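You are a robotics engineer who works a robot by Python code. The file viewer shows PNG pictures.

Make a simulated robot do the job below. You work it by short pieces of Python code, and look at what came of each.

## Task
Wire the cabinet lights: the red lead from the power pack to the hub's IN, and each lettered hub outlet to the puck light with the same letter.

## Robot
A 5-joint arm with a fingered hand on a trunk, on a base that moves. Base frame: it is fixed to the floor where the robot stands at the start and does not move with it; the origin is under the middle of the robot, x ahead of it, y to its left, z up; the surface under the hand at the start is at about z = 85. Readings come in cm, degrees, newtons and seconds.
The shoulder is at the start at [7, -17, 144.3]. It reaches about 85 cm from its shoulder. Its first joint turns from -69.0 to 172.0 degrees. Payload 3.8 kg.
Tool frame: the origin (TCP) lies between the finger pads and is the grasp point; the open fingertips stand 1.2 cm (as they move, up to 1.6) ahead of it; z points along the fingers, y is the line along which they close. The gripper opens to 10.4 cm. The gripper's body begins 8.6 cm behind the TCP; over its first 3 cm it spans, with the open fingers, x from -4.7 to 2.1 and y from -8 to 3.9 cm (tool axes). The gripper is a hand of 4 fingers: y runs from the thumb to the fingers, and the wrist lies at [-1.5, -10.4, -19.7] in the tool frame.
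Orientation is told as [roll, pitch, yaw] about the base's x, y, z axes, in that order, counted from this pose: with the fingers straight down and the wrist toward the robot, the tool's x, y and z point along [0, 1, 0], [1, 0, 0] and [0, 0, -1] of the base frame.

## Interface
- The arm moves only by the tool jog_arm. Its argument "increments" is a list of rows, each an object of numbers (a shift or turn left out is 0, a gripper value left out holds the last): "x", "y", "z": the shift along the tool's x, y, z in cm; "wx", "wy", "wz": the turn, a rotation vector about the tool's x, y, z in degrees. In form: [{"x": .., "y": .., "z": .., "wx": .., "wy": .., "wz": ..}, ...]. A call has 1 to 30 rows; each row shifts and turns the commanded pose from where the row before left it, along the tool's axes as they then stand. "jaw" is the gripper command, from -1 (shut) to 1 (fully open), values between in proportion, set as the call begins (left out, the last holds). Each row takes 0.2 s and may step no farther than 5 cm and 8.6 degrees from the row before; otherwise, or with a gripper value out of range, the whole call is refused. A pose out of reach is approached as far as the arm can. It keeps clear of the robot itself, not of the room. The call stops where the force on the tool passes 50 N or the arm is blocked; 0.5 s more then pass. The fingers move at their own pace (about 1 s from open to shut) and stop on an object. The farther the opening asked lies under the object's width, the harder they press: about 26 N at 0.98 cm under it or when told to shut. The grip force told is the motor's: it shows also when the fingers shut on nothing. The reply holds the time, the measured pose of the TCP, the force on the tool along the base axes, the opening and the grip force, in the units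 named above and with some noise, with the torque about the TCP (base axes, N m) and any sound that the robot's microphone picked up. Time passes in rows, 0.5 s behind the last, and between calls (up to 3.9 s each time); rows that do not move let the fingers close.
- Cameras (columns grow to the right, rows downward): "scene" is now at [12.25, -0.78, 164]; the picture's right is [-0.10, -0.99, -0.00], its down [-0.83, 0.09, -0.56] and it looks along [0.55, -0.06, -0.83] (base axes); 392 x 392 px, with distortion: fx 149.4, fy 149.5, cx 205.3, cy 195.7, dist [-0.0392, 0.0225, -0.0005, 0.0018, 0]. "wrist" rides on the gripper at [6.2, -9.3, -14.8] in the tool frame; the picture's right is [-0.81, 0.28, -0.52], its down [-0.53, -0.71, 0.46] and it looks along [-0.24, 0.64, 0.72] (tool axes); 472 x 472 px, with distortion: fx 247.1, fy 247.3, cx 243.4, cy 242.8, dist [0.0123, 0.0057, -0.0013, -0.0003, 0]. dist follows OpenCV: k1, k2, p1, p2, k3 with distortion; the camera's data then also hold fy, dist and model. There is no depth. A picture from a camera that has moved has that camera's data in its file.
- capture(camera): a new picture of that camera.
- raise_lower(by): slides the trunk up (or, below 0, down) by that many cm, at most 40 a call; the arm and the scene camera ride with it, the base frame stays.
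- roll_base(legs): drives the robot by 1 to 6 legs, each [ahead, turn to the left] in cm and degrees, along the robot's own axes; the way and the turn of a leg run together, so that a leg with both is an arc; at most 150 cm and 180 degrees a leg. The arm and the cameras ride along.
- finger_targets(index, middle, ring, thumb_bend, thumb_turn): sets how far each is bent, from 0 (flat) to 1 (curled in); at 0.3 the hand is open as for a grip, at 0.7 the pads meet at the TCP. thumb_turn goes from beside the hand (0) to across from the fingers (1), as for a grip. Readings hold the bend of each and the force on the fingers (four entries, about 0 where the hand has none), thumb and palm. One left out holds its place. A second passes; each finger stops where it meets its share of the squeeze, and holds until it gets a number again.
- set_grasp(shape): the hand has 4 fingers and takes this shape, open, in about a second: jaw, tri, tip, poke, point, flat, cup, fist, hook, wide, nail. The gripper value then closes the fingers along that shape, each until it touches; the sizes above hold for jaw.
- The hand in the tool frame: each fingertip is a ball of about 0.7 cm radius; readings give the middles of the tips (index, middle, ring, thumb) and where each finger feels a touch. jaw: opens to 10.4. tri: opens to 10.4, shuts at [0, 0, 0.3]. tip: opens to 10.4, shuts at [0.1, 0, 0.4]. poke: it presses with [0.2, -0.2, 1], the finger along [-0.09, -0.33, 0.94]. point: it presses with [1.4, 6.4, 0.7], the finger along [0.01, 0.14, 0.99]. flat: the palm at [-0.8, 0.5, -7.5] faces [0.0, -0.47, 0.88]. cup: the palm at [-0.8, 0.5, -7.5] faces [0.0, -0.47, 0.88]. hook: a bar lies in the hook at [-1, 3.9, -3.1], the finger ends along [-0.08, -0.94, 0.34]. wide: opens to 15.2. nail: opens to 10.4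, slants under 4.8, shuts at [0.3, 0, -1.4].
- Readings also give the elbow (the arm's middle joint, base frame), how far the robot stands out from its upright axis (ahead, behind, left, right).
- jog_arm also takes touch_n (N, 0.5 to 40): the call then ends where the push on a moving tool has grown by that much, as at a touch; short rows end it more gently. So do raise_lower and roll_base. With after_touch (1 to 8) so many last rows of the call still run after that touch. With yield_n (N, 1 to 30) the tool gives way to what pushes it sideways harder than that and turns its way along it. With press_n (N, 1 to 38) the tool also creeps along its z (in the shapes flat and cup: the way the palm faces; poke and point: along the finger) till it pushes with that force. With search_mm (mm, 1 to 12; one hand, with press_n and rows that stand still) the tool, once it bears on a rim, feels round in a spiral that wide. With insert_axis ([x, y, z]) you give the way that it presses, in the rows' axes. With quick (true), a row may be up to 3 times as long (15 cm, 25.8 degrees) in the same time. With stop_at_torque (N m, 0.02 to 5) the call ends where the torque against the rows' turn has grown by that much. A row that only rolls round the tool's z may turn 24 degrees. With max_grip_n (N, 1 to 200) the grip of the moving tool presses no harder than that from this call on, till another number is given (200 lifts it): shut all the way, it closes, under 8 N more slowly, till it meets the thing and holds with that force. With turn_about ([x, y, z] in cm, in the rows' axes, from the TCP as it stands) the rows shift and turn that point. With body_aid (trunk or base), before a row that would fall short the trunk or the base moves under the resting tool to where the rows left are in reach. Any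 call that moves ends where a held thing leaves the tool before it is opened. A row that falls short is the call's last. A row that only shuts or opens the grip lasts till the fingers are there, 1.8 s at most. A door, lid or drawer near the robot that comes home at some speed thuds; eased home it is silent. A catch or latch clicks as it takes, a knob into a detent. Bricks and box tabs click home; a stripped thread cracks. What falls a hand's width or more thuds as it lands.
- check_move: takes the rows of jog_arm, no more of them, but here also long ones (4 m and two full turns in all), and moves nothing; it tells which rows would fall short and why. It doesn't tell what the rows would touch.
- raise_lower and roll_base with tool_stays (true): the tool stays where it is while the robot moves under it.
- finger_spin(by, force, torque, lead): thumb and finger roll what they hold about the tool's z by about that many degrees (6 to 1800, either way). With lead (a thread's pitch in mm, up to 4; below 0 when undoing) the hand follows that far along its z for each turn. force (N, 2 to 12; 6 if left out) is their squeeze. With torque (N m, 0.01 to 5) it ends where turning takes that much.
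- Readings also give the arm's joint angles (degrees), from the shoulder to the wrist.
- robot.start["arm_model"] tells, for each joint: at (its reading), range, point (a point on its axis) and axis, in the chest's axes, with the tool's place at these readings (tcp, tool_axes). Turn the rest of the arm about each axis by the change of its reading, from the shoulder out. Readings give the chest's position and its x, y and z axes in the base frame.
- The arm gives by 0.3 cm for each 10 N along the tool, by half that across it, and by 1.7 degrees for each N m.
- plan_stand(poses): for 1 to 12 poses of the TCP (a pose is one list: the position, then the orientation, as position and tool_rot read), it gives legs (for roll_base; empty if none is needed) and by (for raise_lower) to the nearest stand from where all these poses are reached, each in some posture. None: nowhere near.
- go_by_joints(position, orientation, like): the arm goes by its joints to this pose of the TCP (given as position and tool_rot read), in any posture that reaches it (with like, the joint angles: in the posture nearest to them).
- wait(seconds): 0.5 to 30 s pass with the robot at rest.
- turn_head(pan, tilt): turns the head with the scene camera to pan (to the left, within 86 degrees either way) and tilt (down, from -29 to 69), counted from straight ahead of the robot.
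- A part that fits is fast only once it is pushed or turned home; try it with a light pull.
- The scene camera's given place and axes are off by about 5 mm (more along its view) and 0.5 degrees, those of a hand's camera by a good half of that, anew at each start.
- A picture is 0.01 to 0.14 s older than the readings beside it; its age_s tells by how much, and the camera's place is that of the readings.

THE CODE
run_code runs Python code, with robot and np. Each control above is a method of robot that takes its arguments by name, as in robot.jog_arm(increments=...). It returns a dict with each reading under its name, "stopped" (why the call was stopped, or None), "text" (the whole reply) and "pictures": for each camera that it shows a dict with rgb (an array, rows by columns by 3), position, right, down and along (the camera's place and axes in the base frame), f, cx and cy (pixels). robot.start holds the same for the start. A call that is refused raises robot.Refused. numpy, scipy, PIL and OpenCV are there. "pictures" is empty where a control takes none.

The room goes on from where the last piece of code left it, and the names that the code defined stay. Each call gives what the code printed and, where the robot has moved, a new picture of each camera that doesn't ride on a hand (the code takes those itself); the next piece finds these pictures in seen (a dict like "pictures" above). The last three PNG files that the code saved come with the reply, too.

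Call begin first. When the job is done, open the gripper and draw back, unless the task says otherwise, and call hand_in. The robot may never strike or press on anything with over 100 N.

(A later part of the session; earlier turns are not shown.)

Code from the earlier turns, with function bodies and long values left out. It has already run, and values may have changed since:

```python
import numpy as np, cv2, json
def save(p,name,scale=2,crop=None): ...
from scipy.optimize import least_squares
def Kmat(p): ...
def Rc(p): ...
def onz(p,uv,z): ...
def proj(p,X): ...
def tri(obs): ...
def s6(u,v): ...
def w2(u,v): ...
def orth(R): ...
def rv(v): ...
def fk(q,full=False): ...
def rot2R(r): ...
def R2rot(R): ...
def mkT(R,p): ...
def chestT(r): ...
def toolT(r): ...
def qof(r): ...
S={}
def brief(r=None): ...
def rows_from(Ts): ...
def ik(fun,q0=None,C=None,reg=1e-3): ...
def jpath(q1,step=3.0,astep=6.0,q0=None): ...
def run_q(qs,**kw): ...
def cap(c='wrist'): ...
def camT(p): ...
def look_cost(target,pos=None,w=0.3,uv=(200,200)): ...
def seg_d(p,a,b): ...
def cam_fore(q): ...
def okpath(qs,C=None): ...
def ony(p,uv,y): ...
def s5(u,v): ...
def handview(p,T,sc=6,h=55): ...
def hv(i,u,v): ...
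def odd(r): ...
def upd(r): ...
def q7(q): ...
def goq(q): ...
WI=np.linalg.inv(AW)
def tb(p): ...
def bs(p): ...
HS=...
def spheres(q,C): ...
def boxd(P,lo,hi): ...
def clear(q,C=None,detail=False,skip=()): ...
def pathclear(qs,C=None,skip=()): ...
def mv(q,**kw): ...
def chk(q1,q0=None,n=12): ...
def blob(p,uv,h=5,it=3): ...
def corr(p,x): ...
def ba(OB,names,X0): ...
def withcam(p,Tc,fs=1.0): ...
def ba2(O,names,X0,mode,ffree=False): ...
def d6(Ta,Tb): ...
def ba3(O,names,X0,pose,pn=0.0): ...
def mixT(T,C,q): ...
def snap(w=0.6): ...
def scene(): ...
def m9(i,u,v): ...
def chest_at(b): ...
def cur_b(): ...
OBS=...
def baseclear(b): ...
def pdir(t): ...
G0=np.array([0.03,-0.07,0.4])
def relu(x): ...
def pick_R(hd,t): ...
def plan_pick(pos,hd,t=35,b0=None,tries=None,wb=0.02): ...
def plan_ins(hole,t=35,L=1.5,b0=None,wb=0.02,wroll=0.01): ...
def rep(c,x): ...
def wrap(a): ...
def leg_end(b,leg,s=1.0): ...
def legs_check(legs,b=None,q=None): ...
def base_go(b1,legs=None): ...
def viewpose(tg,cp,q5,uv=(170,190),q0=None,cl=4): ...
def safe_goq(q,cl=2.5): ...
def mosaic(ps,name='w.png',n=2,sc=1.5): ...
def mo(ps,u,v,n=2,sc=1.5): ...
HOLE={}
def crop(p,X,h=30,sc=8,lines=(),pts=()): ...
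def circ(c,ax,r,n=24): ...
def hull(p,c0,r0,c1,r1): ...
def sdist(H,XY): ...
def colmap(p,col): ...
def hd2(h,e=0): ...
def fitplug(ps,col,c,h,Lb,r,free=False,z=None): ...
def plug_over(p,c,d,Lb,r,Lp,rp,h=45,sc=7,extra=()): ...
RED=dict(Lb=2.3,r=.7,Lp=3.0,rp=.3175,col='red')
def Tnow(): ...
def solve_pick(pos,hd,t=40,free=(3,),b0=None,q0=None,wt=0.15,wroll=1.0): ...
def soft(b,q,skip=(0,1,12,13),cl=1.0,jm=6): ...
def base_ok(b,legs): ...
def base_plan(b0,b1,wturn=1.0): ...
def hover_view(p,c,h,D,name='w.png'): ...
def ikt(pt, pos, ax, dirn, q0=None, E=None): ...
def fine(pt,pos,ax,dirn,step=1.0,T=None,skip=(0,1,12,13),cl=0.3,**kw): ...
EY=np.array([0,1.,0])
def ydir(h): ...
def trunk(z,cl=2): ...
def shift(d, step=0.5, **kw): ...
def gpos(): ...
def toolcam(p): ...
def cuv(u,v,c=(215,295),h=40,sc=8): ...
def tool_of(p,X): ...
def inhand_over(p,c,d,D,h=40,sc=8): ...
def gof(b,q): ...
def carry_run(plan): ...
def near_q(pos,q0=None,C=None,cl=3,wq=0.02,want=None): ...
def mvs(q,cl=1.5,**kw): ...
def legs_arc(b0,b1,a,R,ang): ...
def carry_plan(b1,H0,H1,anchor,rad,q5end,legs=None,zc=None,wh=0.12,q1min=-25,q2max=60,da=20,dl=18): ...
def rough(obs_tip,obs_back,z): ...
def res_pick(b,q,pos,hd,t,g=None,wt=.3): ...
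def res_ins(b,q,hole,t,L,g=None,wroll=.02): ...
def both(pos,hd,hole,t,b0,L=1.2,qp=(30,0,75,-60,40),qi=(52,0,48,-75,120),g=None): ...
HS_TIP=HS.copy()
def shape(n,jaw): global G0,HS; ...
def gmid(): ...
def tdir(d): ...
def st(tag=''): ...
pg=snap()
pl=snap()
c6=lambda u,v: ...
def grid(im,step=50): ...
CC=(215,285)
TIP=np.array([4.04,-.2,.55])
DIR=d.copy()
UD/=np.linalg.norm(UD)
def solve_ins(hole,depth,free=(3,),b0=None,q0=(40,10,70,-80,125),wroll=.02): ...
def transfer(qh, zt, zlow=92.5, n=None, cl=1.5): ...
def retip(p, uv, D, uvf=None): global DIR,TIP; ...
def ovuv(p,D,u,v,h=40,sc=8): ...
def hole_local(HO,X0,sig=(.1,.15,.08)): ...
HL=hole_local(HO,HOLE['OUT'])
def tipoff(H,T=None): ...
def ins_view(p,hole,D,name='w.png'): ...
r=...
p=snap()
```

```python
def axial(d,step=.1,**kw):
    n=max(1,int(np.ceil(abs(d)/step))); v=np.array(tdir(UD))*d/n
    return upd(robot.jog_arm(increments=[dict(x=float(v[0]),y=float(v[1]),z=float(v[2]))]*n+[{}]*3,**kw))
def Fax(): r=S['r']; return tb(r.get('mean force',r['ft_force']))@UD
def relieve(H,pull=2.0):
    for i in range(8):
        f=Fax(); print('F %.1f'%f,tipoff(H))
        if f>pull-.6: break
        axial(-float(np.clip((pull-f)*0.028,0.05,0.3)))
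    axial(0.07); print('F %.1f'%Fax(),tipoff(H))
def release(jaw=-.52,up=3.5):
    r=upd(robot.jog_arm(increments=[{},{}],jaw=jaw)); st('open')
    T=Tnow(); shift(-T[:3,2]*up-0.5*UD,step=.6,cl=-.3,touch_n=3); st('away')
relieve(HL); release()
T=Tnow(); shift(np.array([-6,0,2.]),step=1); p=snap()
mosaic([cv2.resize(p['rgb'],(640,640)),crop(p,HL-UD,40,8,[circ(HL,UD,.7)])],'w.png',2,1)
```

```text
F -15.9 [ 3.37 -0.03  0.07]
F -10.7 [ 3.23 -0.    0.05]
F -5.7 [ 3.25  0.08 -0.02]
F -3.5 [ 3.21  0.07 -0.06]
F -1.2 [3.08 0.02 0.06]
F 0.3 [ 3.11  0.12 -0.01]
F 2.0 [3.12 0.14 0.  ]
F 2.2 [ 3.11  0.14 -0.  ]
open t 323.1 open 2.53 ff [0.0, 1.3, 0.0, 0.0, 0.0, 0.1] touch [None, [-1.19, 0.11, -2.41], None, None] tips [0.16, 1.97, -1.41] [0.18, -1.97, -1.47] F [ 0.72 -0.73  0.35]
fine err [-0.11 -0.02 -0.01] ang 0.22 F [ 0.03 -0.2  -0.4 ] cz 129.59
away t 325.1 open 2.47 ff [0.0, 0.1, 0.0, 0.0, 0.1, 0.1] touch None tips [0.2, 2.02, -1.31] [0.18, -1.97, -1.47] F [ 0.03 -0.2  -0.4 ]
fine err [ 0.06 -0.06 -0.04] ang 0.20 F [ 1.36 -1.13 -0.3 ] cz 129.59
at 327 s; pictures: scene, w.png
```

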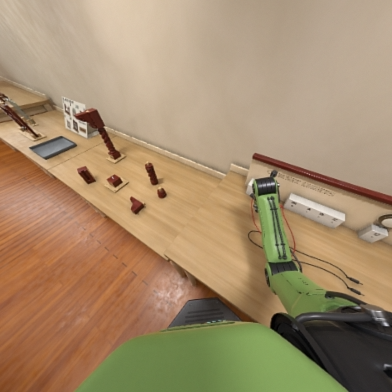

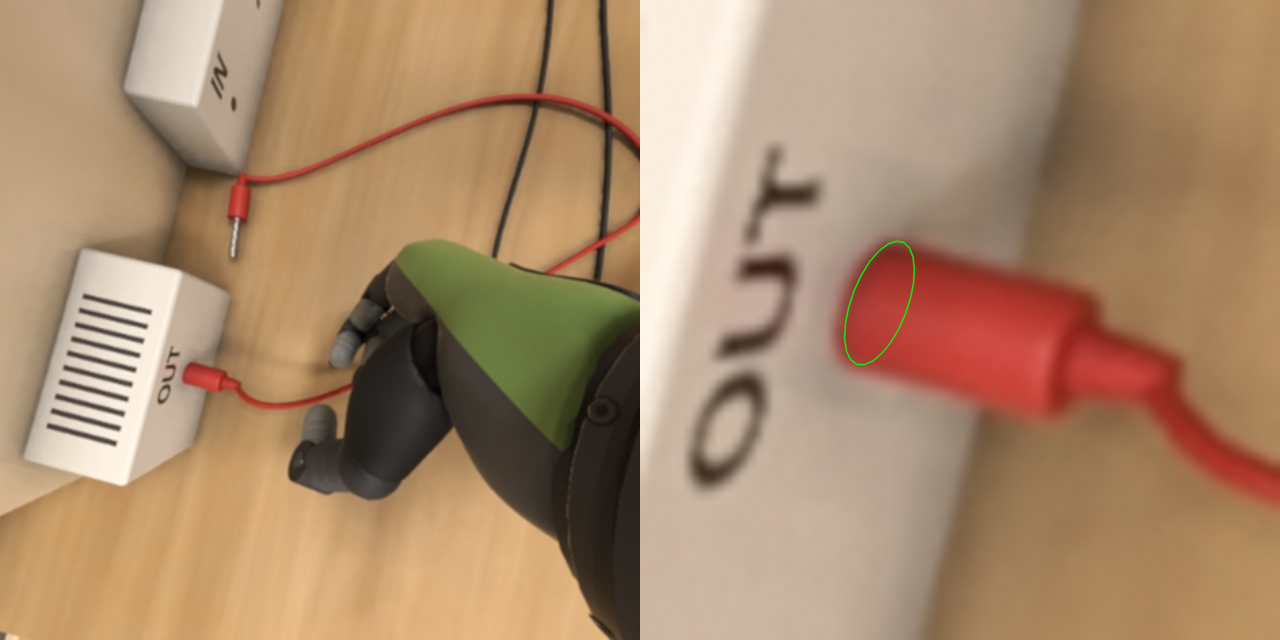

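```python
P0=[p]
c,h=rough([(p,np.array([233,259])*472/640)],[(p,np.array([238,202])*472/640)],85.7); x1_=fitplug([p],'red',c,h,2.3,.7); print(c,h,x1_)
for n,uv in dict(hub_bottom_corner=(244,172),hub_back=(187,166),pack_corner=(229,297)).items(): print(n,onz(p,np.array(uv)*472/640,85.0))
print([onz(p,np.array(uv)*472/640,85.2) for uv in [(280,181),(350,154),(430,117),(520,97),(600,113)]])
OBS['plugOUT']=([80.8,55,88.1],[84.6,56.6,89.7])
def handclear(T):
    P=HS[:,:3]@T[:3,:3].T+T[:3,3]; return {n:(round(float((boxd(P,lo,hi)-HS[:,3]).min()),1),int((boxd(P,lo,hi)-HS[:,3]).argmin())) for n,(lo,hi) in OBS.items() if n in('hub','pack','board','rail')}
for s in (0,1.8,2.6,3.3):
    for t in (-15,0,12,25):
        R=pick_R(x1_[3],t); pos=x1_[:3]+s*hd2(x1_[3])+[0,0,.2]; print(s,t,handclear(mkT(R,pos-R@G0)))
mosaic([plug_over(p,x1_[:3],hd2(x1_[3]),2.3,.7,3.0,.3175)],'w.png',1,1)
```

```text
[85.62 42.97 85.7 ] 99.15274607231457 [85.55 42.96 85.7  95.97  2.3   0.7 ]
hub_bottom_corner [86.05 40.28 85.  ]
hub_back [90.7  40.75 85.  ]
pack_corner [84.78 50.16 85.  ]
[array([82.99, 40.49, 85.2 ]), array([78.16, 37.35, 85.2 ]), array([72.87, 33.42, 85.2 ]), array([66.76, 30.81, 85.2 ]), array([61.06, 31.09, 85.2 ])]
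0 -15 {'board': (-1.0, 7), 'rail': (6.3, 17), 'hub': (-1.1, 8), 'pack': (3.0, 4)}
0 0 {'board': (-1.2, 7), 'rail': (6.2, 17), 'hub': (-2.0, 10), 'pack': (4.7, 4)}
0 12 {'board': (-1.4, 7), 'rail': (6.5, 18), 'hub': (-2.5, 16), 'pack': (5.8, 1)}
0 25 {'board': (-1.5, 7), 'rail': (7.0, 18), 'hub': (-3.4, 16), 'pack': (6.0, 0)}
1.8 -15 {'board': (-0.8, 7), 'rail': (6.4, 17), 'hub': (0.6, 8), 'pack': (1.2, 4)}
1.8 0 {'board': (-1.0, 7), 'rail': (6.3, 17), 'hub': (-0.7, 11), 'pack': (2.9, 4)}
1.8 12 {'board': (-1.2, 7), 'rail': (6.6, 17), 'hub': (-2.3, 16), 'pack': (4.0, 1)}
1.8 25 {'board': (-1.3, 7), 'rail': (7.2, 18), 'hub': (-3.4, 16), 'pack': (4.2, 0)}
2.6 -15 {'board': (-0.7, 7), 'rail': (6.5, 17), 'hub': (1.4, 8), 'pack': (0.4, 4)}
2.6 0 {'board': (-0.9, 7), 'rail': (6.3, 17), 'hub': (0.1, 11), 'pack': (2.1, 4)}
2.6 12 {'board': (-1.1, 7), 'rail': (6.7, 17), 'hub': (-1.6, 16), 'pack': (3.2, 1)}
2.6 25 {'board': (-1.2, 7), 'rail': (7.3, 18), 'hub': (-3.4, 16), 'pack': (3.4, 0)}
3.3 -15 {'board': (-0.7, 7), 'rail': (6.5, 17), 'hub': (2.1, 8), 'pack': (-0.3, 4)}
3.3 0 {'board': (-0.9, 7), 'rail': (6.4, 17), 'hub': (0.8, 16), 'pack': (1.4, 4)}
3.3 12 {'board': (-1.0, 7), 'rail': (6.7, 17), 'hub': (-1.0, 16), 'pack': (2.5, 1)}
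3.3 25 {'board': (-1.2, 7), 'rail': (7.3, 18), 'hub': (-2.9, 16), 'pack': (2.7, 0)}
at 327 s; pictures: w.png
```

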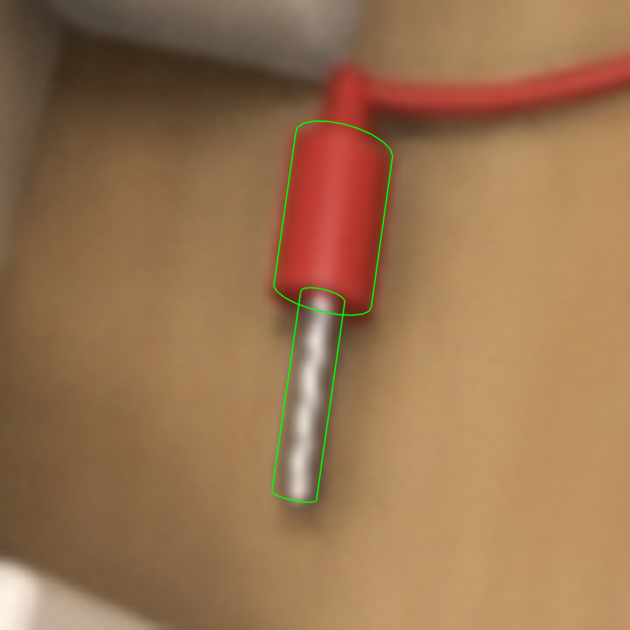

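```python
OBS['board']=([89.8,-36,85],[97,65,106])
shift(np.array([-4,0,4.]),step=1.5)
shape('tip',-0.7)
CP=np.array([77.5,36.9,85.9])
for hd in (35,45):
  for t in (10,25):
    b,q=solve_pick(CP,hd,t=t,q0=[5,25,70,-40,80],wt=.05)
b,q=solve_pick(CP,35,t=10,q0=[5,25,70,-40,80],wt=.05,free=(2,3))
for hd in (20,35,50,70,90):
    b,q=solve_pick(np.array([72,36,85.9]),hd,t=25,q0=[5,25,70,-40,80],wt=.3,free=(2,3))
```

```text
Traceback (most recent call last):
  File "code71", line 3, in <module>
    shift(np.array([-4,0,4.]),step=1.5)
    ~~~~~^^^^^^^^^^^^^^^^^^^^^^^^^^^^^^
  File "code41", line 4, in shift
    T=Tnow(); return fine(G0,(T@np.r_[G0,1])[:3]+d,EY,T[:3,1],step=step,T=T,**kw)
                     ~~~~^^^^^^^^^^^^^^^^^^^^^^^^^^^^^^^^^^^^^^^^^^^^^^^^^^^^^^^^
  File "code39", line 13, in fine
    d=d0+(dirn-d0)*s; q,e=ikt(pt,p0+(pos-p0)*s,ax,d/np.linalg.norm(d),qs[-1],E); assert e<0.03,('ik',e,q)
                                                                                        ^^^^^^
AssertionError: ('ik', np.float64(0.45240797112864606), array([  19.3 ,   13.27,  110.52, -114.7 ,  143.52]))
at 327 s; pictures: none, as the robot has not moved
```

```python
trunk(136)
shape('tip',-0.7)
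CP=np.array([77.5,36.9,85.9])
for hd in (35,45):
  for t in (10,25):
    b,q=solve_pick(CP,hd,t=t,q0=[5,25,70,-40,80],wt=.05)
b,q=solve_pick(CP,35,t=10,q0=[5,25,70,-40,80],wt=.05,free=(2,3))
for hd in (20,35,50,70,90):
    b,q=solve_pick(np.array([72,36,85.9]),hd,t=25,q0=[5,25,70,-40,80],wt=.3,free=(2,3))
```

```text
tip 1.15 [[-0.01, 1.36, 0.38], [-0.91, -0.46, -4.66], [-2.52, -0.74, -5.53], [0.01, -1.54, 0.28]]
cost 0.12 b [ 13.63  43.9   37.3  122.98] q [   6.07   37.8   109.49 -102.54   98.12] poserr [ 0. -0.  0.] yaw 0.1 roll -0.1 t 16.5 base [ 2.8 10.8] {} cam 8.9
cost 0.06 b [ 13.63  43.9   37.3  123.11] q [ -0.28  40.39 113.09 -94.67 107.7 ] poserr [ 0. -0.  0.] yaw 0.0 roll -0.0 t 24.9 base [ 2.8 10.8] {'table': (2.43, 8)} cam 8.9
cost 0.05 b [ 13.63  43.9   37.3  127.37] q [  4.73  35.77 103.29 -94.39  87.06] poserr [ 0. -0.  0.] yaw 0.0 roll -0.0 t 10.2 base [ 2.8 10.8] {} cam 8.9
cost 0.05 b [ 13.63  43.9   37.3  129.23] q [ -6.31  39.27 105.94 -76.49 103.53] poserr [ 0. -0.  0.] yaw 0.0 roll -0.0 t 25.0 base [ 2.8 10.8] {'table': (2.43, 8)} cam 8.9
cost 0.05 b [ 13.63  43.9   43.13 132.23] q [ -0.28  38.05  96.23 -93.01 102.69] poserr [ 0. -0.  0.] yaw 0.0 roll -0.0 t 10.0 base [2.8 9.5] {} cam 8.9
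cost 0.06 b [ 13.63  43.9   46.22 128.24] q [ -17.09   45.33  116.66 -102.31  137.62] poserr [ 0. -0.  0.] yaw 0.0 roll -0.0 t 25.0 base [2.8 8.8] {'table': (2.43, 8)} cam 8.9
cost 0.05 b [ 13.63  43.9   43.14 128.48] q [-20.84  47.58 118.33 -88.99 127.87] poserr [ 0. -0.  0.] yaw 0.0 roll -0.0 t 25.0 base [2.8 9.5] {'table': (2.43, 8)} cam 8.9
cost 0.05 b [ 13.63  43.9   39.24 130.42] q [-21.5   45.96 114.93 -72.22 113.56] poserr [ 0. -0.  0.] yaw 0.0 roll -0.0 t 25.0 base [ 2.8 10.3] {'table': (2.43, 8)} cam 8.9
cost 0.05 b [ 13.63  43.9   42.65 138.8 ] q [-27.62  45.41  97.2  -39.4  103.9 ] poserr [-0. -0. -0.] yaw -0.0 roll 0.0 t 25.0 base [2.8 9.6] {'table': (2.43, 8)} cam 8.9
cost 0.05 b [ 13.63  43.9   42.52 131.32] q [-44.43  73.56 104.29 -23.77 120.78] poserr [-0. -0.  0.] yaw 0.0 roll 0.0 t 25.0 base [2.8 9.6] {'table': (2.43, 8)} cam 8.9
at 332 s; pictures: scene
```

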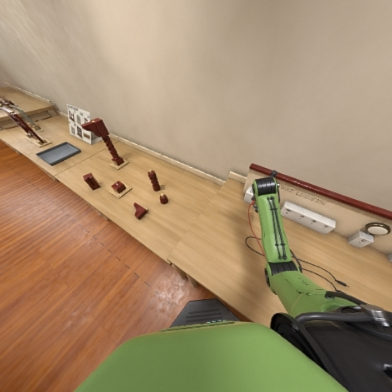

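```python
b,qg=solve_pick(CP,38,t=12,q0=[5,35,105,-95,90],wt=.2)
qh,e=ik(lambda T:np.r_[(WI@T@np.r_[G0,1])[:3]-CP-[-1,0,5],20*((WI@T)[:3,1]-ydir(38))],qg,chest_at(b)); print(qh,e)
transfer(qh,b[3]); p=snap()
def cordpts(p,col,near,rad,z=85.2):
    m=colmap(p,col)>0.6; yy,xx=np.nonzero(m); n=cv2.undistortPoints(np.c_[xx,yy].astype(float)[:,None],Kmat(p),p['dist'])[:,0]
    D=np.c_[n,np.ones(len(n))]@Rc(p).T; P=p['position']+D*((z-p['position'][2])/D[:,2])[:,None]
    P=P[np.linalg.norm(P[:,:2]-near[:2],axis=1)<rad]; c=P.mean(0); d=np.linalg.svd(P-c,full_matrices=False)[2][0]; return c,d,len(P)
print(cordpts(P0[0],'red',CP,2.5),cordpts(p,'red',CP,2.5)); save(p,'w.png',2)
```

```text
cost 0.06 b [ 13.63  43.9   37.3  123.4 ] q [   7.96   36.94  107.35 -103.7    91.89] poserr [-0. -0.  0.] yaw 0.0 roll -0.0 t 12.0 base [ 2.8 10.8] {} cam 8.9
[  12.78   37.99  112.33 -114.7    87.21] 0.43300354277089254
[76.1 49.  95.9] 0.0 1.23
[76.4 43.  93.3] 0.0 1.23
[76.5 37.  90.8] 0.0 1.23
(array([77.65, 36.75, 85.2 ]), array([ 0.81,  0.59, -0.  ]), 151) (array([78.22, 37.24, 85.2 ]), array([-0.81, -0.59,  0.  ]), 158)
at 340 s; pictures: scene, w.png
```

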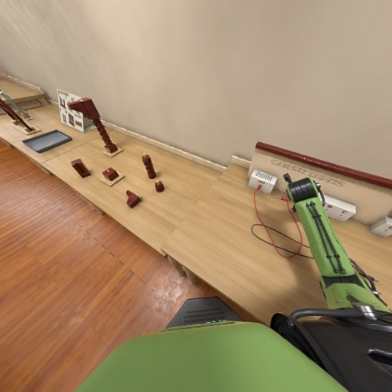

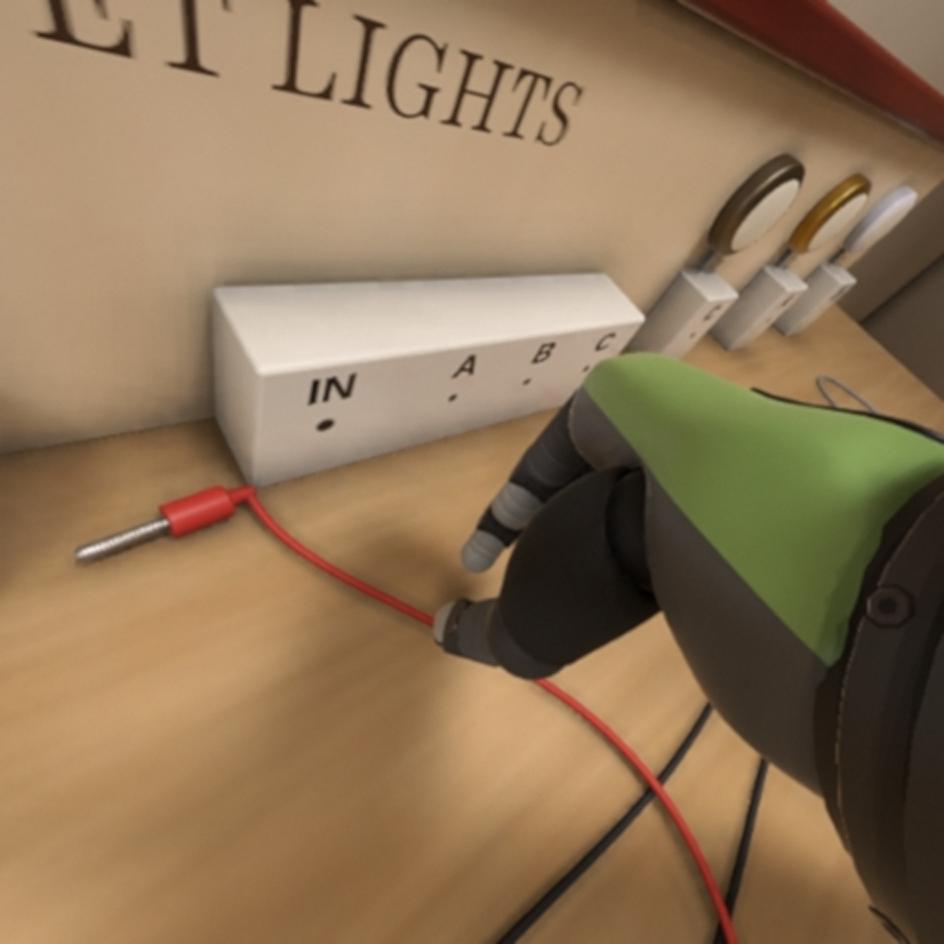

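```python
CP=np.array([77.65,36.77,85.9])
fine(G0,CP+[0,0,1.0],EY,ydir(36),step=.8)
r=shift(np.array([0,0,-1.3]),step=.1,touch_n=2,cl=-1); st(); print(gpos())
r=upd(robot.jog_arm(increments=[{}]*6,press_n=5,insert_axis=tdir([0,0,-1]))); st('pressed'); print(gpos())
r=upd(robot.jog_arm(increments=[{}]*5,jaw=-1,max_grip_n=12,press_n=5,insert_axis=tdir([0,0,-1]))); st('shut'); print(gpos())
pa=snap()
shift(np.array([0,0,1.2]),step=.3,cl=-1); pb_=snap(); st('lifted')
mosaic([crop(x,(225,290),60,5) for x in (pa,pb_)],'w.png',2,1)
```

```text
fine err [ 0.08  0.04 -0.07] ang 0.05 F [ 0.27  0.24 -0.5 ] cz 123.46
  >> stopped in row 12: the force on the tool changed by as much as was asked; the commanded pose now lies on the row's line, as far along as the tool got
STOPPED stopped in row 12: the force on the tool changed by as much as was asked; the commanded pose now lies on the row's line, as far along as the tool got
fine err [-0.07 -0.04  0.32] ang 0.05 F [ 0.48  0.17 -0.6 ] cz 123.46
 t 344.7 open 1.63 ff [0.0, 0.0, 0.0, 0.0, 0.0, 0.0] touch None tips [0.07, 1.36, 0.4] [-0.09, -1.58, 0.31] F [ 0.48  0.17 -0.6 ]
[77.66 36.77 85.85]
pressed t 346.0 open 1.33 ff [0.1, 0.0, 0.0, 0.1, 6.4, 0.0] touch [None, None, None, [-0.56, -1.71, 1.18]] tips [0.03, 1.45, 0.4] [-0.01, -1.43, 0.31] F [-0.19 -0.16  4.86]
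[77.66 36.85 86.07]
shut t 347.9 open 0.0 ff [0.0, 0.0, 0.1, 0.1, 0.0, 0.1] touch None tips [0.64, 0.33, 0.37] [0.13, -0.14, 0.22] F [-0.35  1.27  3.7 ]
[77.61 36.8  85.76]
fine err [ 0.1  -0.01 -0.17] ang 0.21 F [ 0.31 -0.06 -0.1 ] cz 123.44
lifted t 350.9 open 0.0 ff [0.0, 0.0, 0.0, 0.0, 0.0, 0.1] touch None tips [0.42, -0.61, -0.1] [-0.54, 0.48, -0.12] F [ 0.21  0.03 -0.17]
at 351 s; pictures: scene, w.png
```

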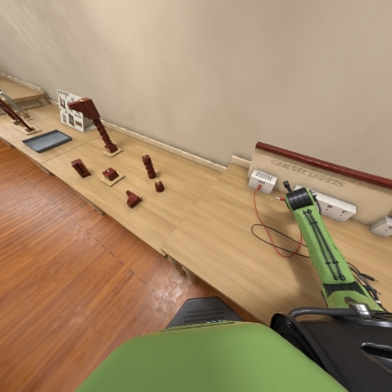

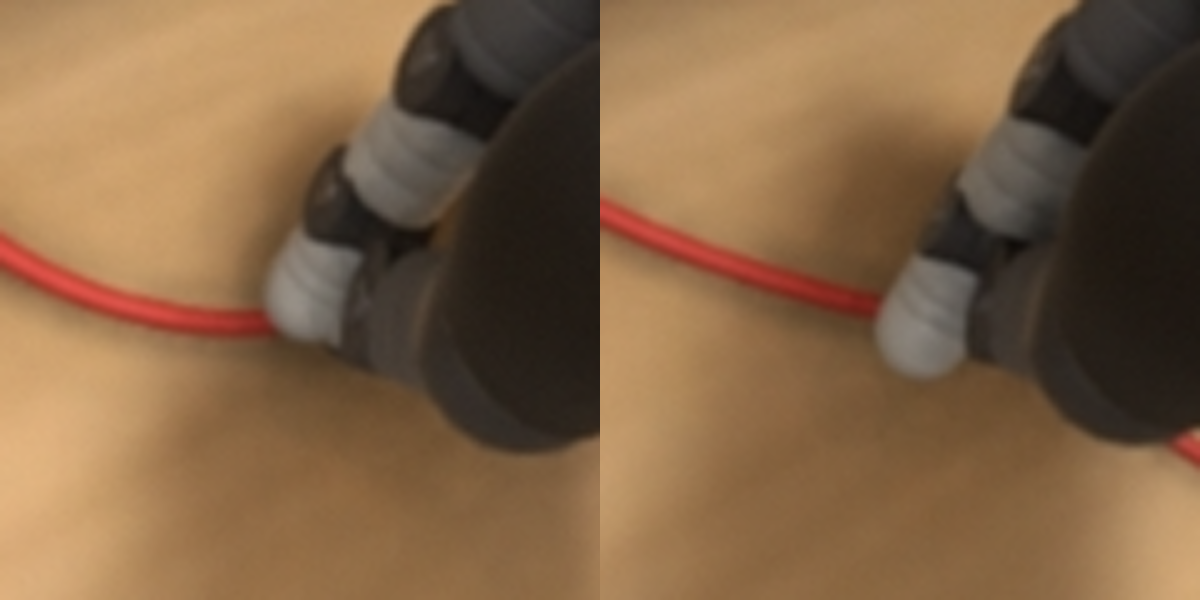

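```python
upd(robot.jog_arm(increments=[{}],jaw=-.6)); trunk(132)
r=upd(robot.set_grasp(shape='point')); print(r['fingertips'],r['bend'])
PT_=np.array(r['fingertips'][0]); HS_PT=HS_TIP.copy(); HS_PT[0]=[*PT_,.72]; HS_PT[1]=[1.35,6.0,-2.1,.85]; HS_PT[2]=[1.2,5.2,-4.5,.95]; HS_PT[3]=[1.05,4.0,-6.3,1.1]; HS_PT[12]=[*r['fingertips'][3],.9]; HS_PT[13]=[1,-2.6,-3.5,1.1]
HS=HS_PT; G0=PT_
p=snap(); x1_=fitplug([p],'red',x1_[:3],x1_[3],2.3,.7); print(x1_); save(p,'w.png',1.5)
RK=x1_[:3]+[1.9,0.2,0.15]
def rake_res(b,q,pos,yh,sl):
    T=WI@chest_at(b)@fk(q); zt=np.sin(np.radians(sl))*hd2(yh)+[0,0,-np.cos(np.radians(sl))]
    return np.r_[10*((T@np.r_[PT_,1])[:3]-pos),5*(T[:3,2]-zt),3*(T[:3,0]-hd2(yh+90)),soft(b,q,skip=(0,1),cl=1.3)]
b0=cur_b()
s=least_squares(lambda x:rake_res(np.r_[b0[:3],x[5]],x[:5],RK,-15,20),np.r_[10,30,100,-60,60,126]); bk=np.r_[b0[:3],s.x[5]]; qk=s.x[:5]; rep(s.cost,np.r_[bk,qk]); Tk=WI@chest_at(bk)@fk(qk); print(Tk,handclear(Tk))
```

```text
[[1.34, 6.39, -0.13], [-0.9, -0.72, -5.51], [-2.53, -1.14, -5.69], [2.0, 3.44, -2.74]] [0.28, 0.98, 0.97, 0.99, 0.58]
[ 84.95  43.05  85.7  108.95   2.3    0.7 ]
cost 0.53 b [ 13.5   43.67  37.3  123.74] q [  5.8   33.79 103.04 -72.82  47.47] roll 11 base [ 3.1 10.9] {'table': (1.28, 13), 'board': (2.87, 1), 'hub': (1.65, 1)}
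[[ 0.04  0.98  0.2  80.56]
 [ 1.   -0.04 -0.01 42.18]
 [-0.    0.2  -0.98 84.46]
 [ 0.    0.    0.    1.  ]] {'board': (2.2, 0), 'rail': (10.6, 16), 'hub': (1.7, 1), 'pack': (4.9, 12)}
at 356 s; pictures: scene, w.png
```

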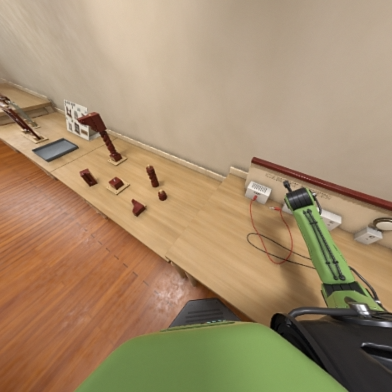

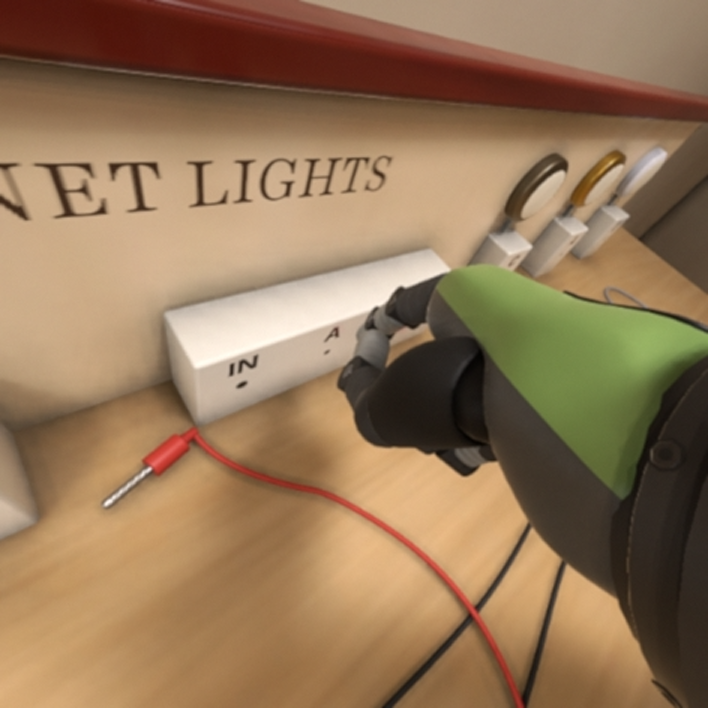

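```python
RK=np.array([86.9,42.75,85.9]); YD=Tk[:3,1].copy()
qh,e=ik(lambda T:np.r_[(WI@T@np.r_[G0,1])[:3]-RK-[-3,1,5],20*((WI@T)[:3,1]-YD)],qk,chest_at(bk)); print(qh,e,clear(qh,chest_at(bk),True))
transfer(qh,bk[3],zlow=95)
fine(G0,RK+[0,0.2,3],EY,YD,step=.7,touch_n=2)
p=snap(); im0=crop(p,x1_[:3],50,6,[circ(gpos(),p['along'],.72)])
r=fine(G0,RK,EY,YD,step=.4,touch_n=2,cl=.2); st()
p=snap(); im1=crop(p,x1_[:3],50,6,[circ(gpos(),p['along'],.72)])
if not r['stopped']:
    r=shift(np.array([-3.5,-.2,0]),step=.4,touch_n=3,cl=.2); st()
p=snap(); mosaic([im0,im1,crop(p,gpos(),50,6)],'w.png',3,1); save(p,'s.png',1.5)
```

```text
[  6.4   34.89 114.68 -86.16  46.47] 8.542071051051703e-05 {'table': (5.18, 0), 'board': (5.18, 0), 'rail': (9.51, 7), 'hub': (2.79, 0), 'pack': (5.24, 1), 'lC': (32.51, 8), 'lA': (44.99, 21), 'lB': (55.09, 21), 'wall': (10.38, 0), 'nb': (40.57, 20), 'plugOUT': (9.91, 12)}
[83.3 38.1 94.9] 0.0 0.01
[83.9 43.9 90.9] 0.0 0.01
fine err [ 0.03 -0.03 -0.1 ] ang 0.23 F [ 0.48 -0.54 -0.4 ] cz 123.52
fine err [-0.05  0.05 -0.03] ang 0.02 F [0.28 0.14 0.5 ] cz 123.52
 t 365.8 open 0.01 ff [0.0, 0.1, 0.0, 0.0, 0.1, 0.0] touch None tips [1.38, 6.28, 0.07] [1.67, 3.11, -2.65] F [0.28 0.14 0.5 ]
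fine err [-0.08 -0.11 -0.05] ang 0.22 F [ 0.62 -0.12 -0.3 ] cz 123.52
 t 368.7 open 0.01 ff [0.5, 0.0, 0.1, 0.0, 0.0, 0.1] touch [[1.33, 5.9, 0.07], None, None, None] tips [1.38, 6.28, 0.07] [1.67, 3.11, -2.65] F [ 0.62 -0.12 -0.3 ]
at 369 s; pictures: scene, w.png, s.png
```

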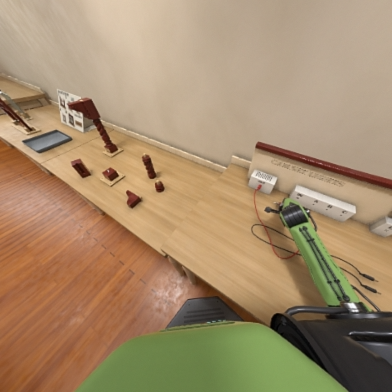

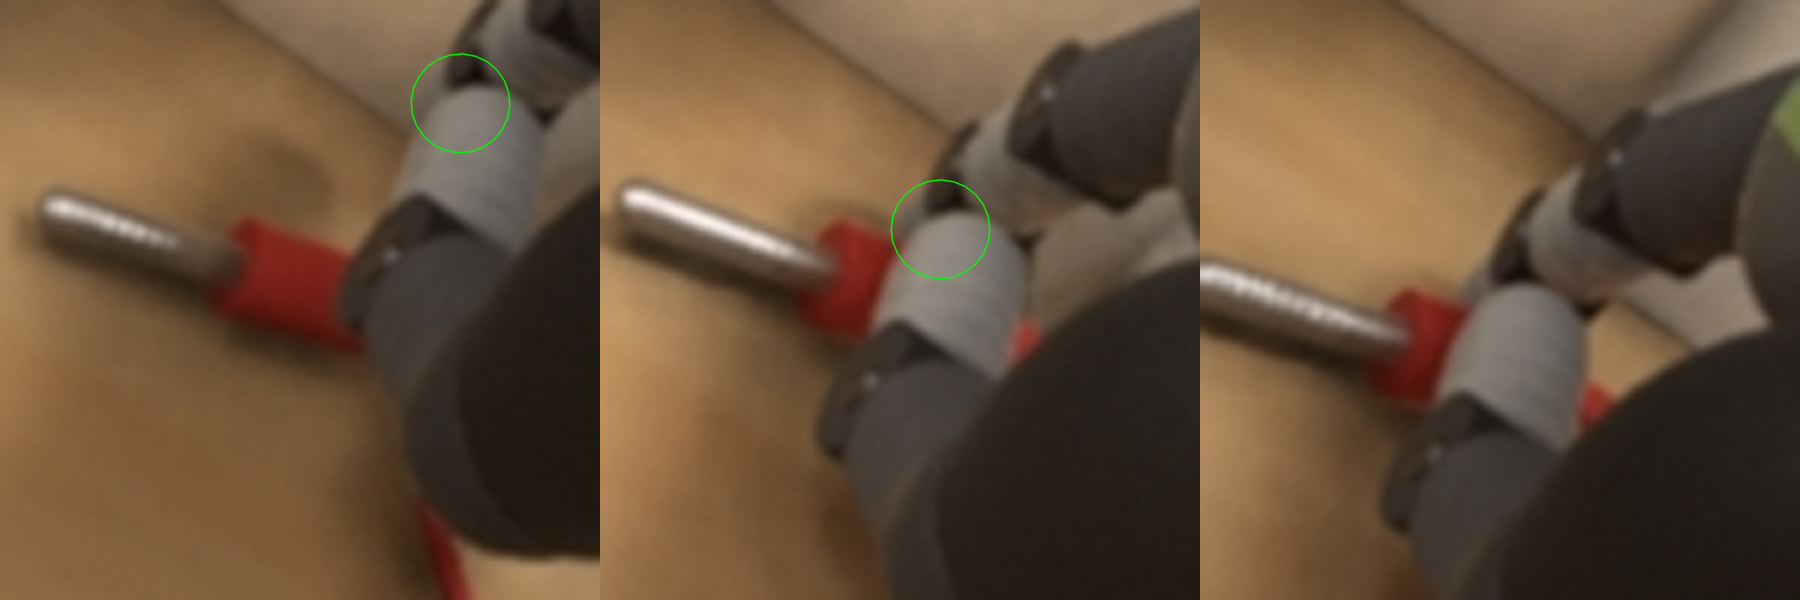

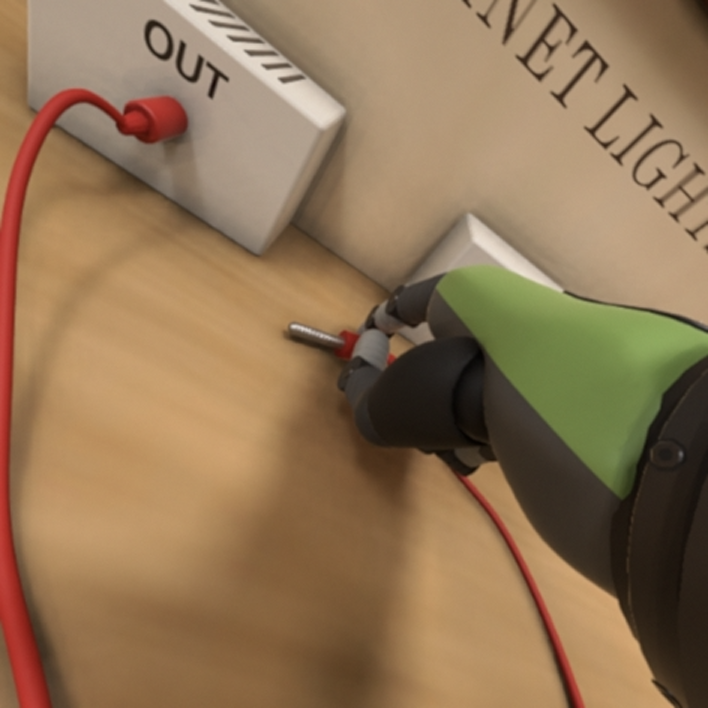

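```python
ims=[]
for d_ in ([-2.5,-1.4,0],[-2.5,-1.0,0],[-2,-0.6,0]):
    r=shift(np.array(d_,float),step=.4,touch_n=3,cl=.2); p=snap(); st(); ims.append(crop(p,gpos(),50,5))
    if r['stopped']: break
mosaic(ims,'w.png',3,1); save(p,'s.png',1.5)
```

```text
fine err [0.08 0.06 0.01] ang 0.18 F [ 0.54  0.48 -1.2 ] cz 123.52
 t 372.1 open 9.59 ff [0.2, 0.0, 0.0, 0.1, 0.1, 0.0] touch None tips [1.38, 6.28, 0.07] [1.67, 3.11, -2.65] F [0.08 0.1  0.28]
fine err [ 0.03 -0.04  0.05] ang 0.14 F [ 0.72 -0.11  0.  ] cz 123.52
 t 374.6 open 9.59 ff [0.0, 0.0, 0.1, 0.0, 0.0, 0.1] touch None tips [1.41, 6.22, -0.04] [1.67, 3.11, -2.65] F [ 0.04 -0.09 -0.25]
fine err [-0.08  0.04 -0.11] ang 0.12 F [-0.03  0.2   1.  ] cz 123.52
 t 376.9 open 0.0 ff [0.4, 0.0, 0.1, 0.0, 0.0, 0.0] touch [[1.43, 6.34, 0.64], None, None, None] tips [1.42, 6.43, 0.0] [1.67, 3.11, -2.65] F [-0.39 -0.02  0.81]
at 377 s; pictures: scene, w.png, s.png
```

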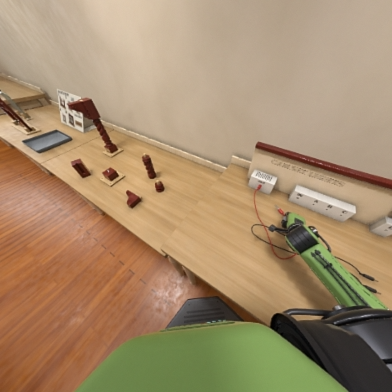

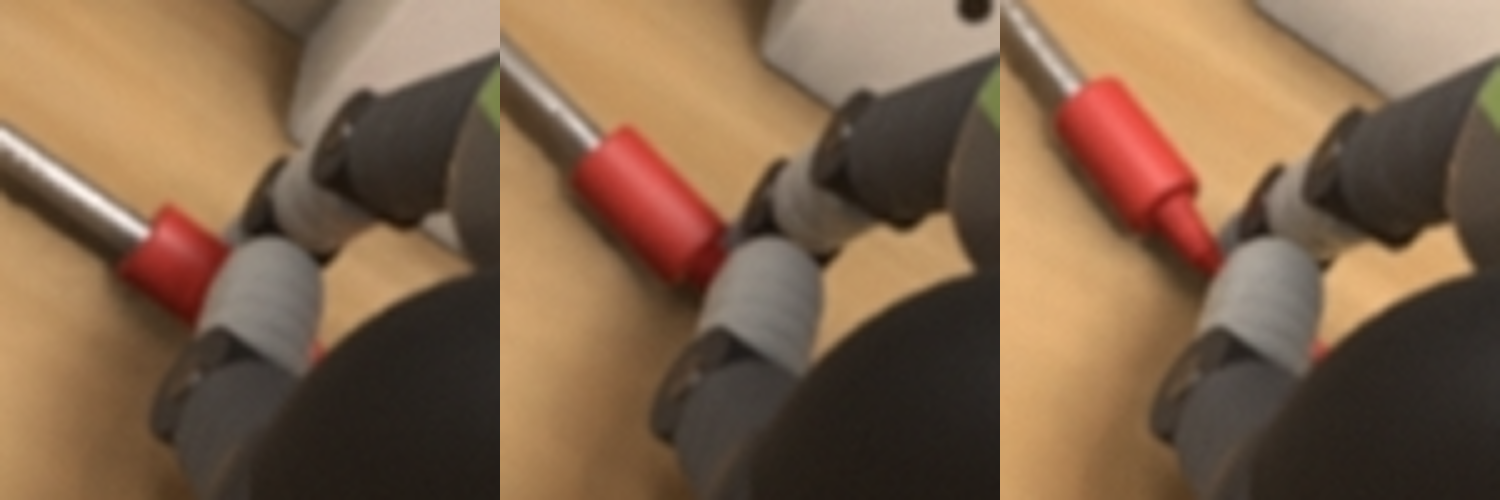

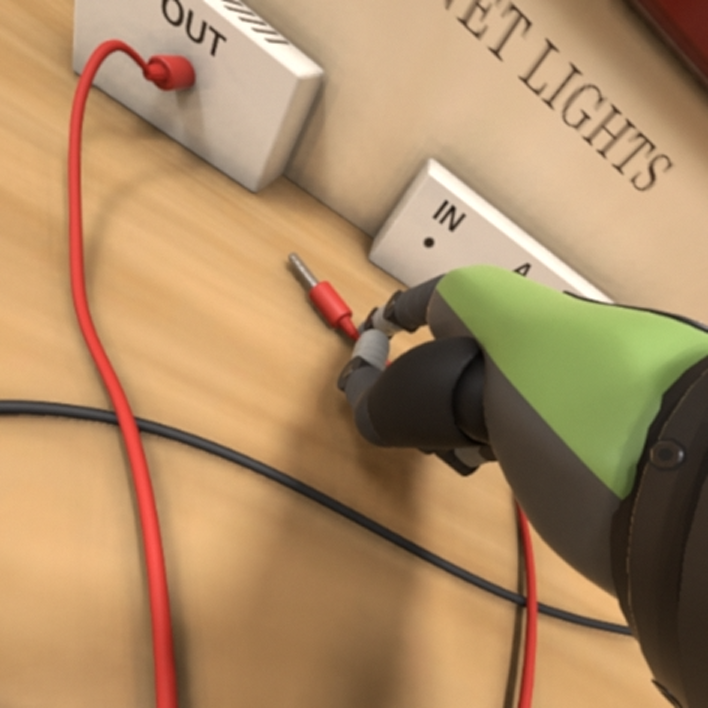

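```python
shift(np.array([0.5,-.3,1.5]),step=.5,cl=-.3); trunk(131)
shape('nail',-0.52)
p=snap(); c,h=np.array([77.8,42.6,85.7]),65
def findplug(p,col,near,rad=6,z=85.7,k=9):
    m=(colmap(p,col)>0.6).astype(np.uint8); dt=cv2.distanceTransform(m,cv2.DIST_L2,5); yy,xx=np.nonzero(dt>1.5)
    n=cv2.undistortPoints(np.c_[xx,yy].astype(float)[:,None],Kmat(p),p['dist'])[:,0]; D=np.c_[n,np.ones(len(n))]@Rc(p).T; P=p['position']+D*((z-p['position'][2])/D[:,2])[:,None]
    ok=np.linalg.norm(P[:,:2]-np.array(near)[:2],axis=1)<rad; w=dt[yy,xx]*ok; return P[w>0.8*w.max()].mean(0)
c=findplug(p,'red',c); x1_=fitplug([p],'red',c,h,2.3,.7); print(c,x1_)
mosaic([cv2.resize(p['rgb'],(630,630)),plug_over(p,x1_[:3],hd2(x1_[3]),2.3,.7,3.0,.3175)],'w.png',2,1)
b,qg=solve_pick(x1_[:3]+[0,0,.15],x1_[3],t=24,q0=[3,25,75,-40,72],wt=.5)
TIP=np.array([4.04,-.15,.5]); DIR=pdir(25); bi,qi=solve_ins(HOLE['IN'],3.0,q0=[15,35,90,-95,130])
bi,qi=solve_ins(HOLE['IN'],3.0,q0=[15,35,90,-95,130],free=(2,3))
```

```text
fine err [ 0.16 -0.05 -0.01] ang 0.17 F [-0.59 -0.08 -0.2 ] cz 123.52
nail 2.49 [[0.27, 1.8, -1.42], [-0.93, -0.4, -4.78], [-2.52, -0.71, -5.61], [0.28, -2.06, -1.52]]
[76.69 42.06 85.7 ] [76.78 42.17 85.7  54.18  2.3   0.7 ]
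cost 0.00 b [ 13.49  43.75  37.3  125.15] q [ -0.29  33.51 108.42 -79.12  90.34] poserr [ 0. -0.  0.] yaw 0.0 roll -0.0 t 24.0 base [ 3.  10.9] {'table': (0.65, 8)} cam 8.9
cost 2.50 b [ 13.49  43.75  37.3  147.  ] q [ 26.2   23.9   39.22 -55.85 132.01] roll -26 base [ 3.  10.9] {'table': (2.63, 8), 'rail': (1.35, 20), 'hub': (0.55, 1)}
cost 2.43 b [ 13.49  43.75  18.69 132.18] q [ 34.01  10.96  64.98 -81.15 119.21] roll -35 base [ 3.  15.6] {'table': (2.17, 1), 'rail': (1.36, 20), 'hub': (0.55, 1)}
at 383 s; pictures: scene, w.png
```

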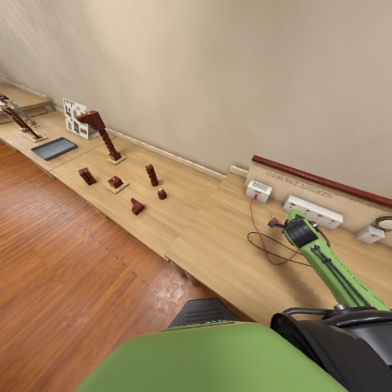

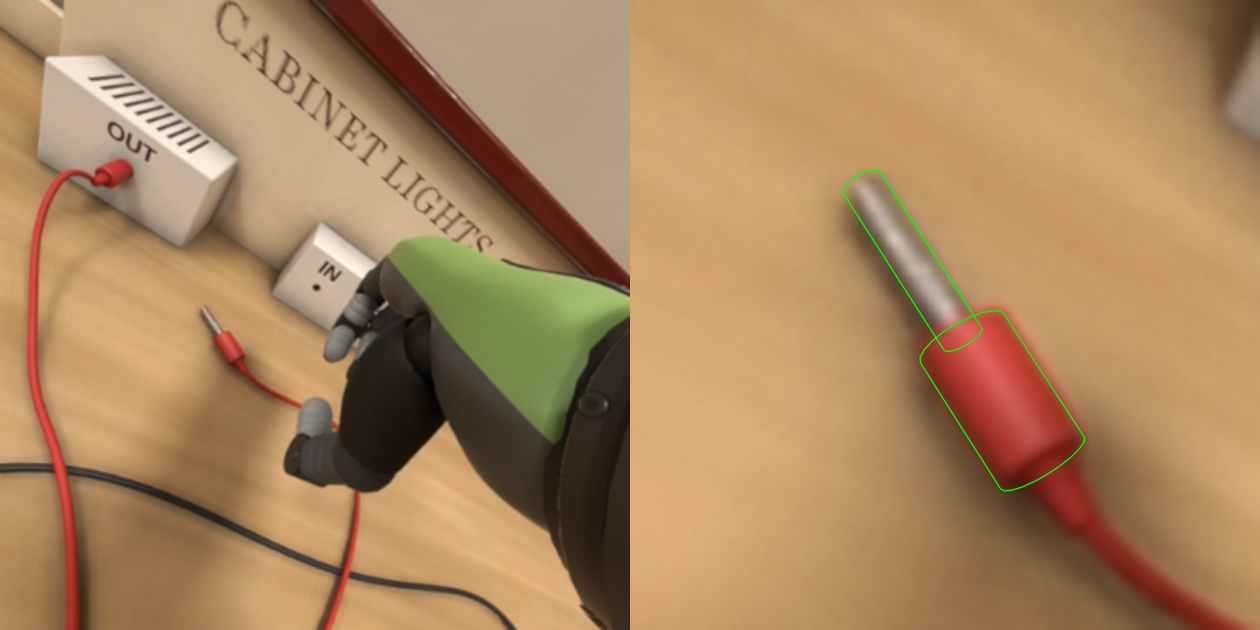

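```python
OBS['rail']=([89,-37,104.8],[97,66,108.5])
def both_h(pos,hd,hole,t=24,L=1.15,qp=(5,25,90,-70,75),qi=(34,11,65,-80,120),b0=None,wb=10.):
    b0=cur_b() if b0 is None else np.array(b0,float)
    def res(x): return np.r_[res_pick(np.r_[x[:3],x[3]],x[5:10],pos,hd,t,wt=.6),res_ins(np.r_[x[:3],x[4]],x[10:],hole,t+1,L),wb*(x[:2]-b0[:2]),0.01*(x[2]-b0[2]),0.02*(x[3]-x[4])]
    s=least_squares(res,np.r_[b0[:3],128,128,qp,qi],max_nfev=80); x=s.x
    rep(s.cost,np.r_[x[:4],x[5:10]]); rep(s.cost,np.r_[x[:3],x[4],x[10:]]); return x
xb=both_h(x1_[:3]+[0,0,.15],x1_[3],HOLE['IN'])
def pick_hover(c,h,D,q0,t=24):
    b,qg=solve_pick(np.array(c)+[0,0,.15],h,t=t,q0=q0,wt=.6)
    qh,e=ik(lambda T:np.r_[(WI@T@np.r_[G0,1])[:3]-c-[0,0,4],20*((WI@T)[:3,1]-ydir(h))],qg,chest_at(b)); assert e<.5,(e,qh)
    transfer(qh,b[3],zlow=94)
def pick_down(c,h,D,back=0.0):
    g=gmid(); c=np.array(c,float); tgt=c-back*hd2(h)
    fine(g,tgt+[0,0,1.7],EY,ydir(h),step=.8); fine(g,tgt+[0,0,0.85],EY,ydir(h),step=.4,touch_n=2)
    p=snap(); hover_view(p,c,h,D); return p
def pick_close(c,h,D,grip=10):
    global pg,pl
    r=shift(np.array([0,0,-1.1]),step=.1,touch_n=2,cl=-1); st('touch')
    r=upd(robot.jog_arm(increments=[{},{},{}],press_n=3,insert_axis=tdir([0,0,-1])))
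    r=upd(robot.jog_arm(increments=[{},{},{},{}],jaw=-1,max_grip_n=5,press_n=3,insert_axis=tdir([0,0,-1]))); st('shut'); print((Tnow()@np.r_[gmid(),1])[:3]-c)
    pg=snap(); shift(np.array([0,0,1.5]),step=.5,cl=-1)
    upd(robot.jog_arm(increments=[{},{}],jaw=-1,max_grip_n=grip)); pl=snap(); st('lifted')
    mosaic([crop(x,CC,40,8) for x in (pg,pl)],'w.png',2,1)
base_go(None,legs=[[0,xb[2]-cur_b()[2]]])
pick_hover(x1_[:3],x1_[3],RED,xb[5:10]); p=pick_down(x1_[:3],x1_[3],RED)
```

```text
cost 1.48 b [ 13.49  43.75  36.62 124.47] q [  0.82  32.84 109.05 -80.3   88.99] roll -0 base [ 3.  11.1] {'table': (0.65, 8)}
cost 1.48 b [ 13.49  43.75  36.62 137.5 ] q [ 21.43  26.78  65.84 -79.59 130.85] roll -22 base [ 3.  11.1] {'table': (2.72, 8), 'rail': (2.23, 20), 'hub': (0.45, 1)}
legs [[0.0, -0.7]] clear [ 3.05 10.91  8.79]
b [ 13.48  43.72  36.65 130.83] None
cost 0.00 b [ 13.48  43.72  36.65 124.48] q [  0.83  32.83 109.03 -80.31  88.99] poserr [ 0. -0.  0.] yaw 0.0 roll -0.0 t 24.0 base [ 3.1 11.1] {'table': (0.65, 8)} cam 8.9
[73.5 40.1 94.2] 0.0 2.51
[76.9 42.4 89.6] 0.0 2.51
fine err [ 0.03 -0.04 -0.02] ang 0.25 F [-0.24 -1.95 -0.1 ] cz 124.25
fine err [ 0.05  0.02 -0.02] ang 0.15 F [ 0.09 -0.69  1.2 ] cz 124.25
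at 391 s; pictures: scene, w.png
```

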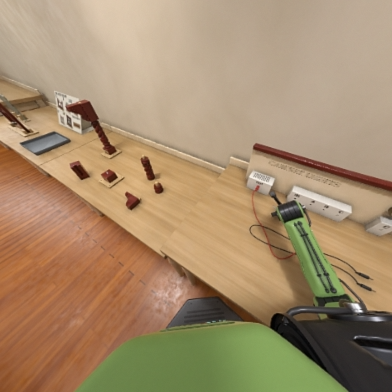

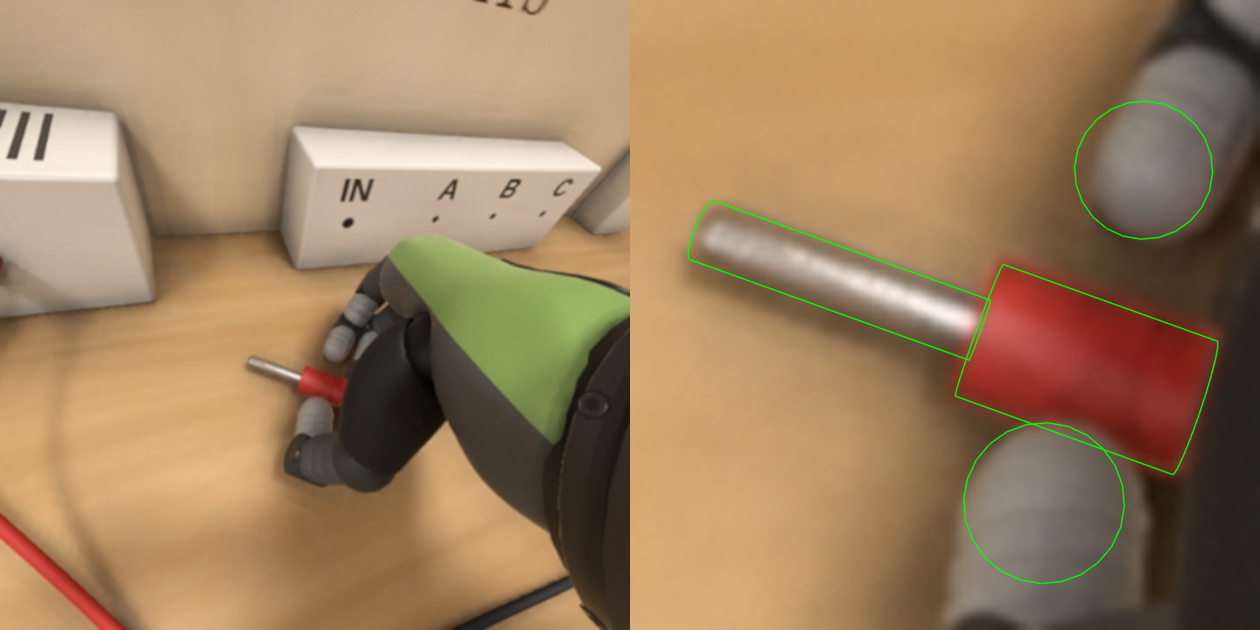

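```python
pick_close(x1_[:3],x1_[3],RED)
print('before',tool_of(pg,x1_[:3]),tool_of(pg,x1_[:3]+4.15*hd2(x1_[3])))
```

```text
>> stopped in row 10: the force on the tool changed by as much as was asked; the commanded pose now lies on the row's line, as far along as the tool got
STOPPED stopped in row 10: the force on the tool changed by as much as was asked; the commanded pose now lies on the row's line, as far along as the tool got
fine err [-0.03 -0.12  0.28] ang 0.12 F [0.18 0.93 0.9 ] cz 124.25
touch t 393.7 open 2.51 ff [0.1, 0.0, 0.0, 0.0, 0.9, 0.0] touch [None, None, None, [-0.16, -2.35, -0.84]] tips [0.35, 1.89, -1.43] [0.29, -2.02, -1.49] F [0.18 0.93 0.9 ]
shut t 396.0 open 0.93 ff [5.7, 0.0, 0.0, 0.0, 4.7, 0.0] touch [[0.12, 0.81, -1.16], None, None, [0.25, -0.95, -1.28]] tips [0.4, 1.08, -1.28] [0.27, -1.48, -1.46] F [0.11 0.07 2.46]
[-0.23  0.07  0.07]
fine err [ 0.01 -0.07 -0.06] ang 0.17 F [ 0.05  0.41 -0.6 ] cz 124.25
lifted t 398.9 open 1.07 ff [4.4, 0.0, 0.1, 0.1, 4.4, 0.0] touch [[0.44, 0.74, -1.38], None, None, [0.23, -0.79, -1.44]] tips [0.36, 1.02, -1.33] [0.26, -1.4, -1.5] F [ 0.24  0.1  -0.04]
before [ 0.35  0.02 -1.31] [4.1  0.01 0.46]
at 399 s; pictures: scene, w.png
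```

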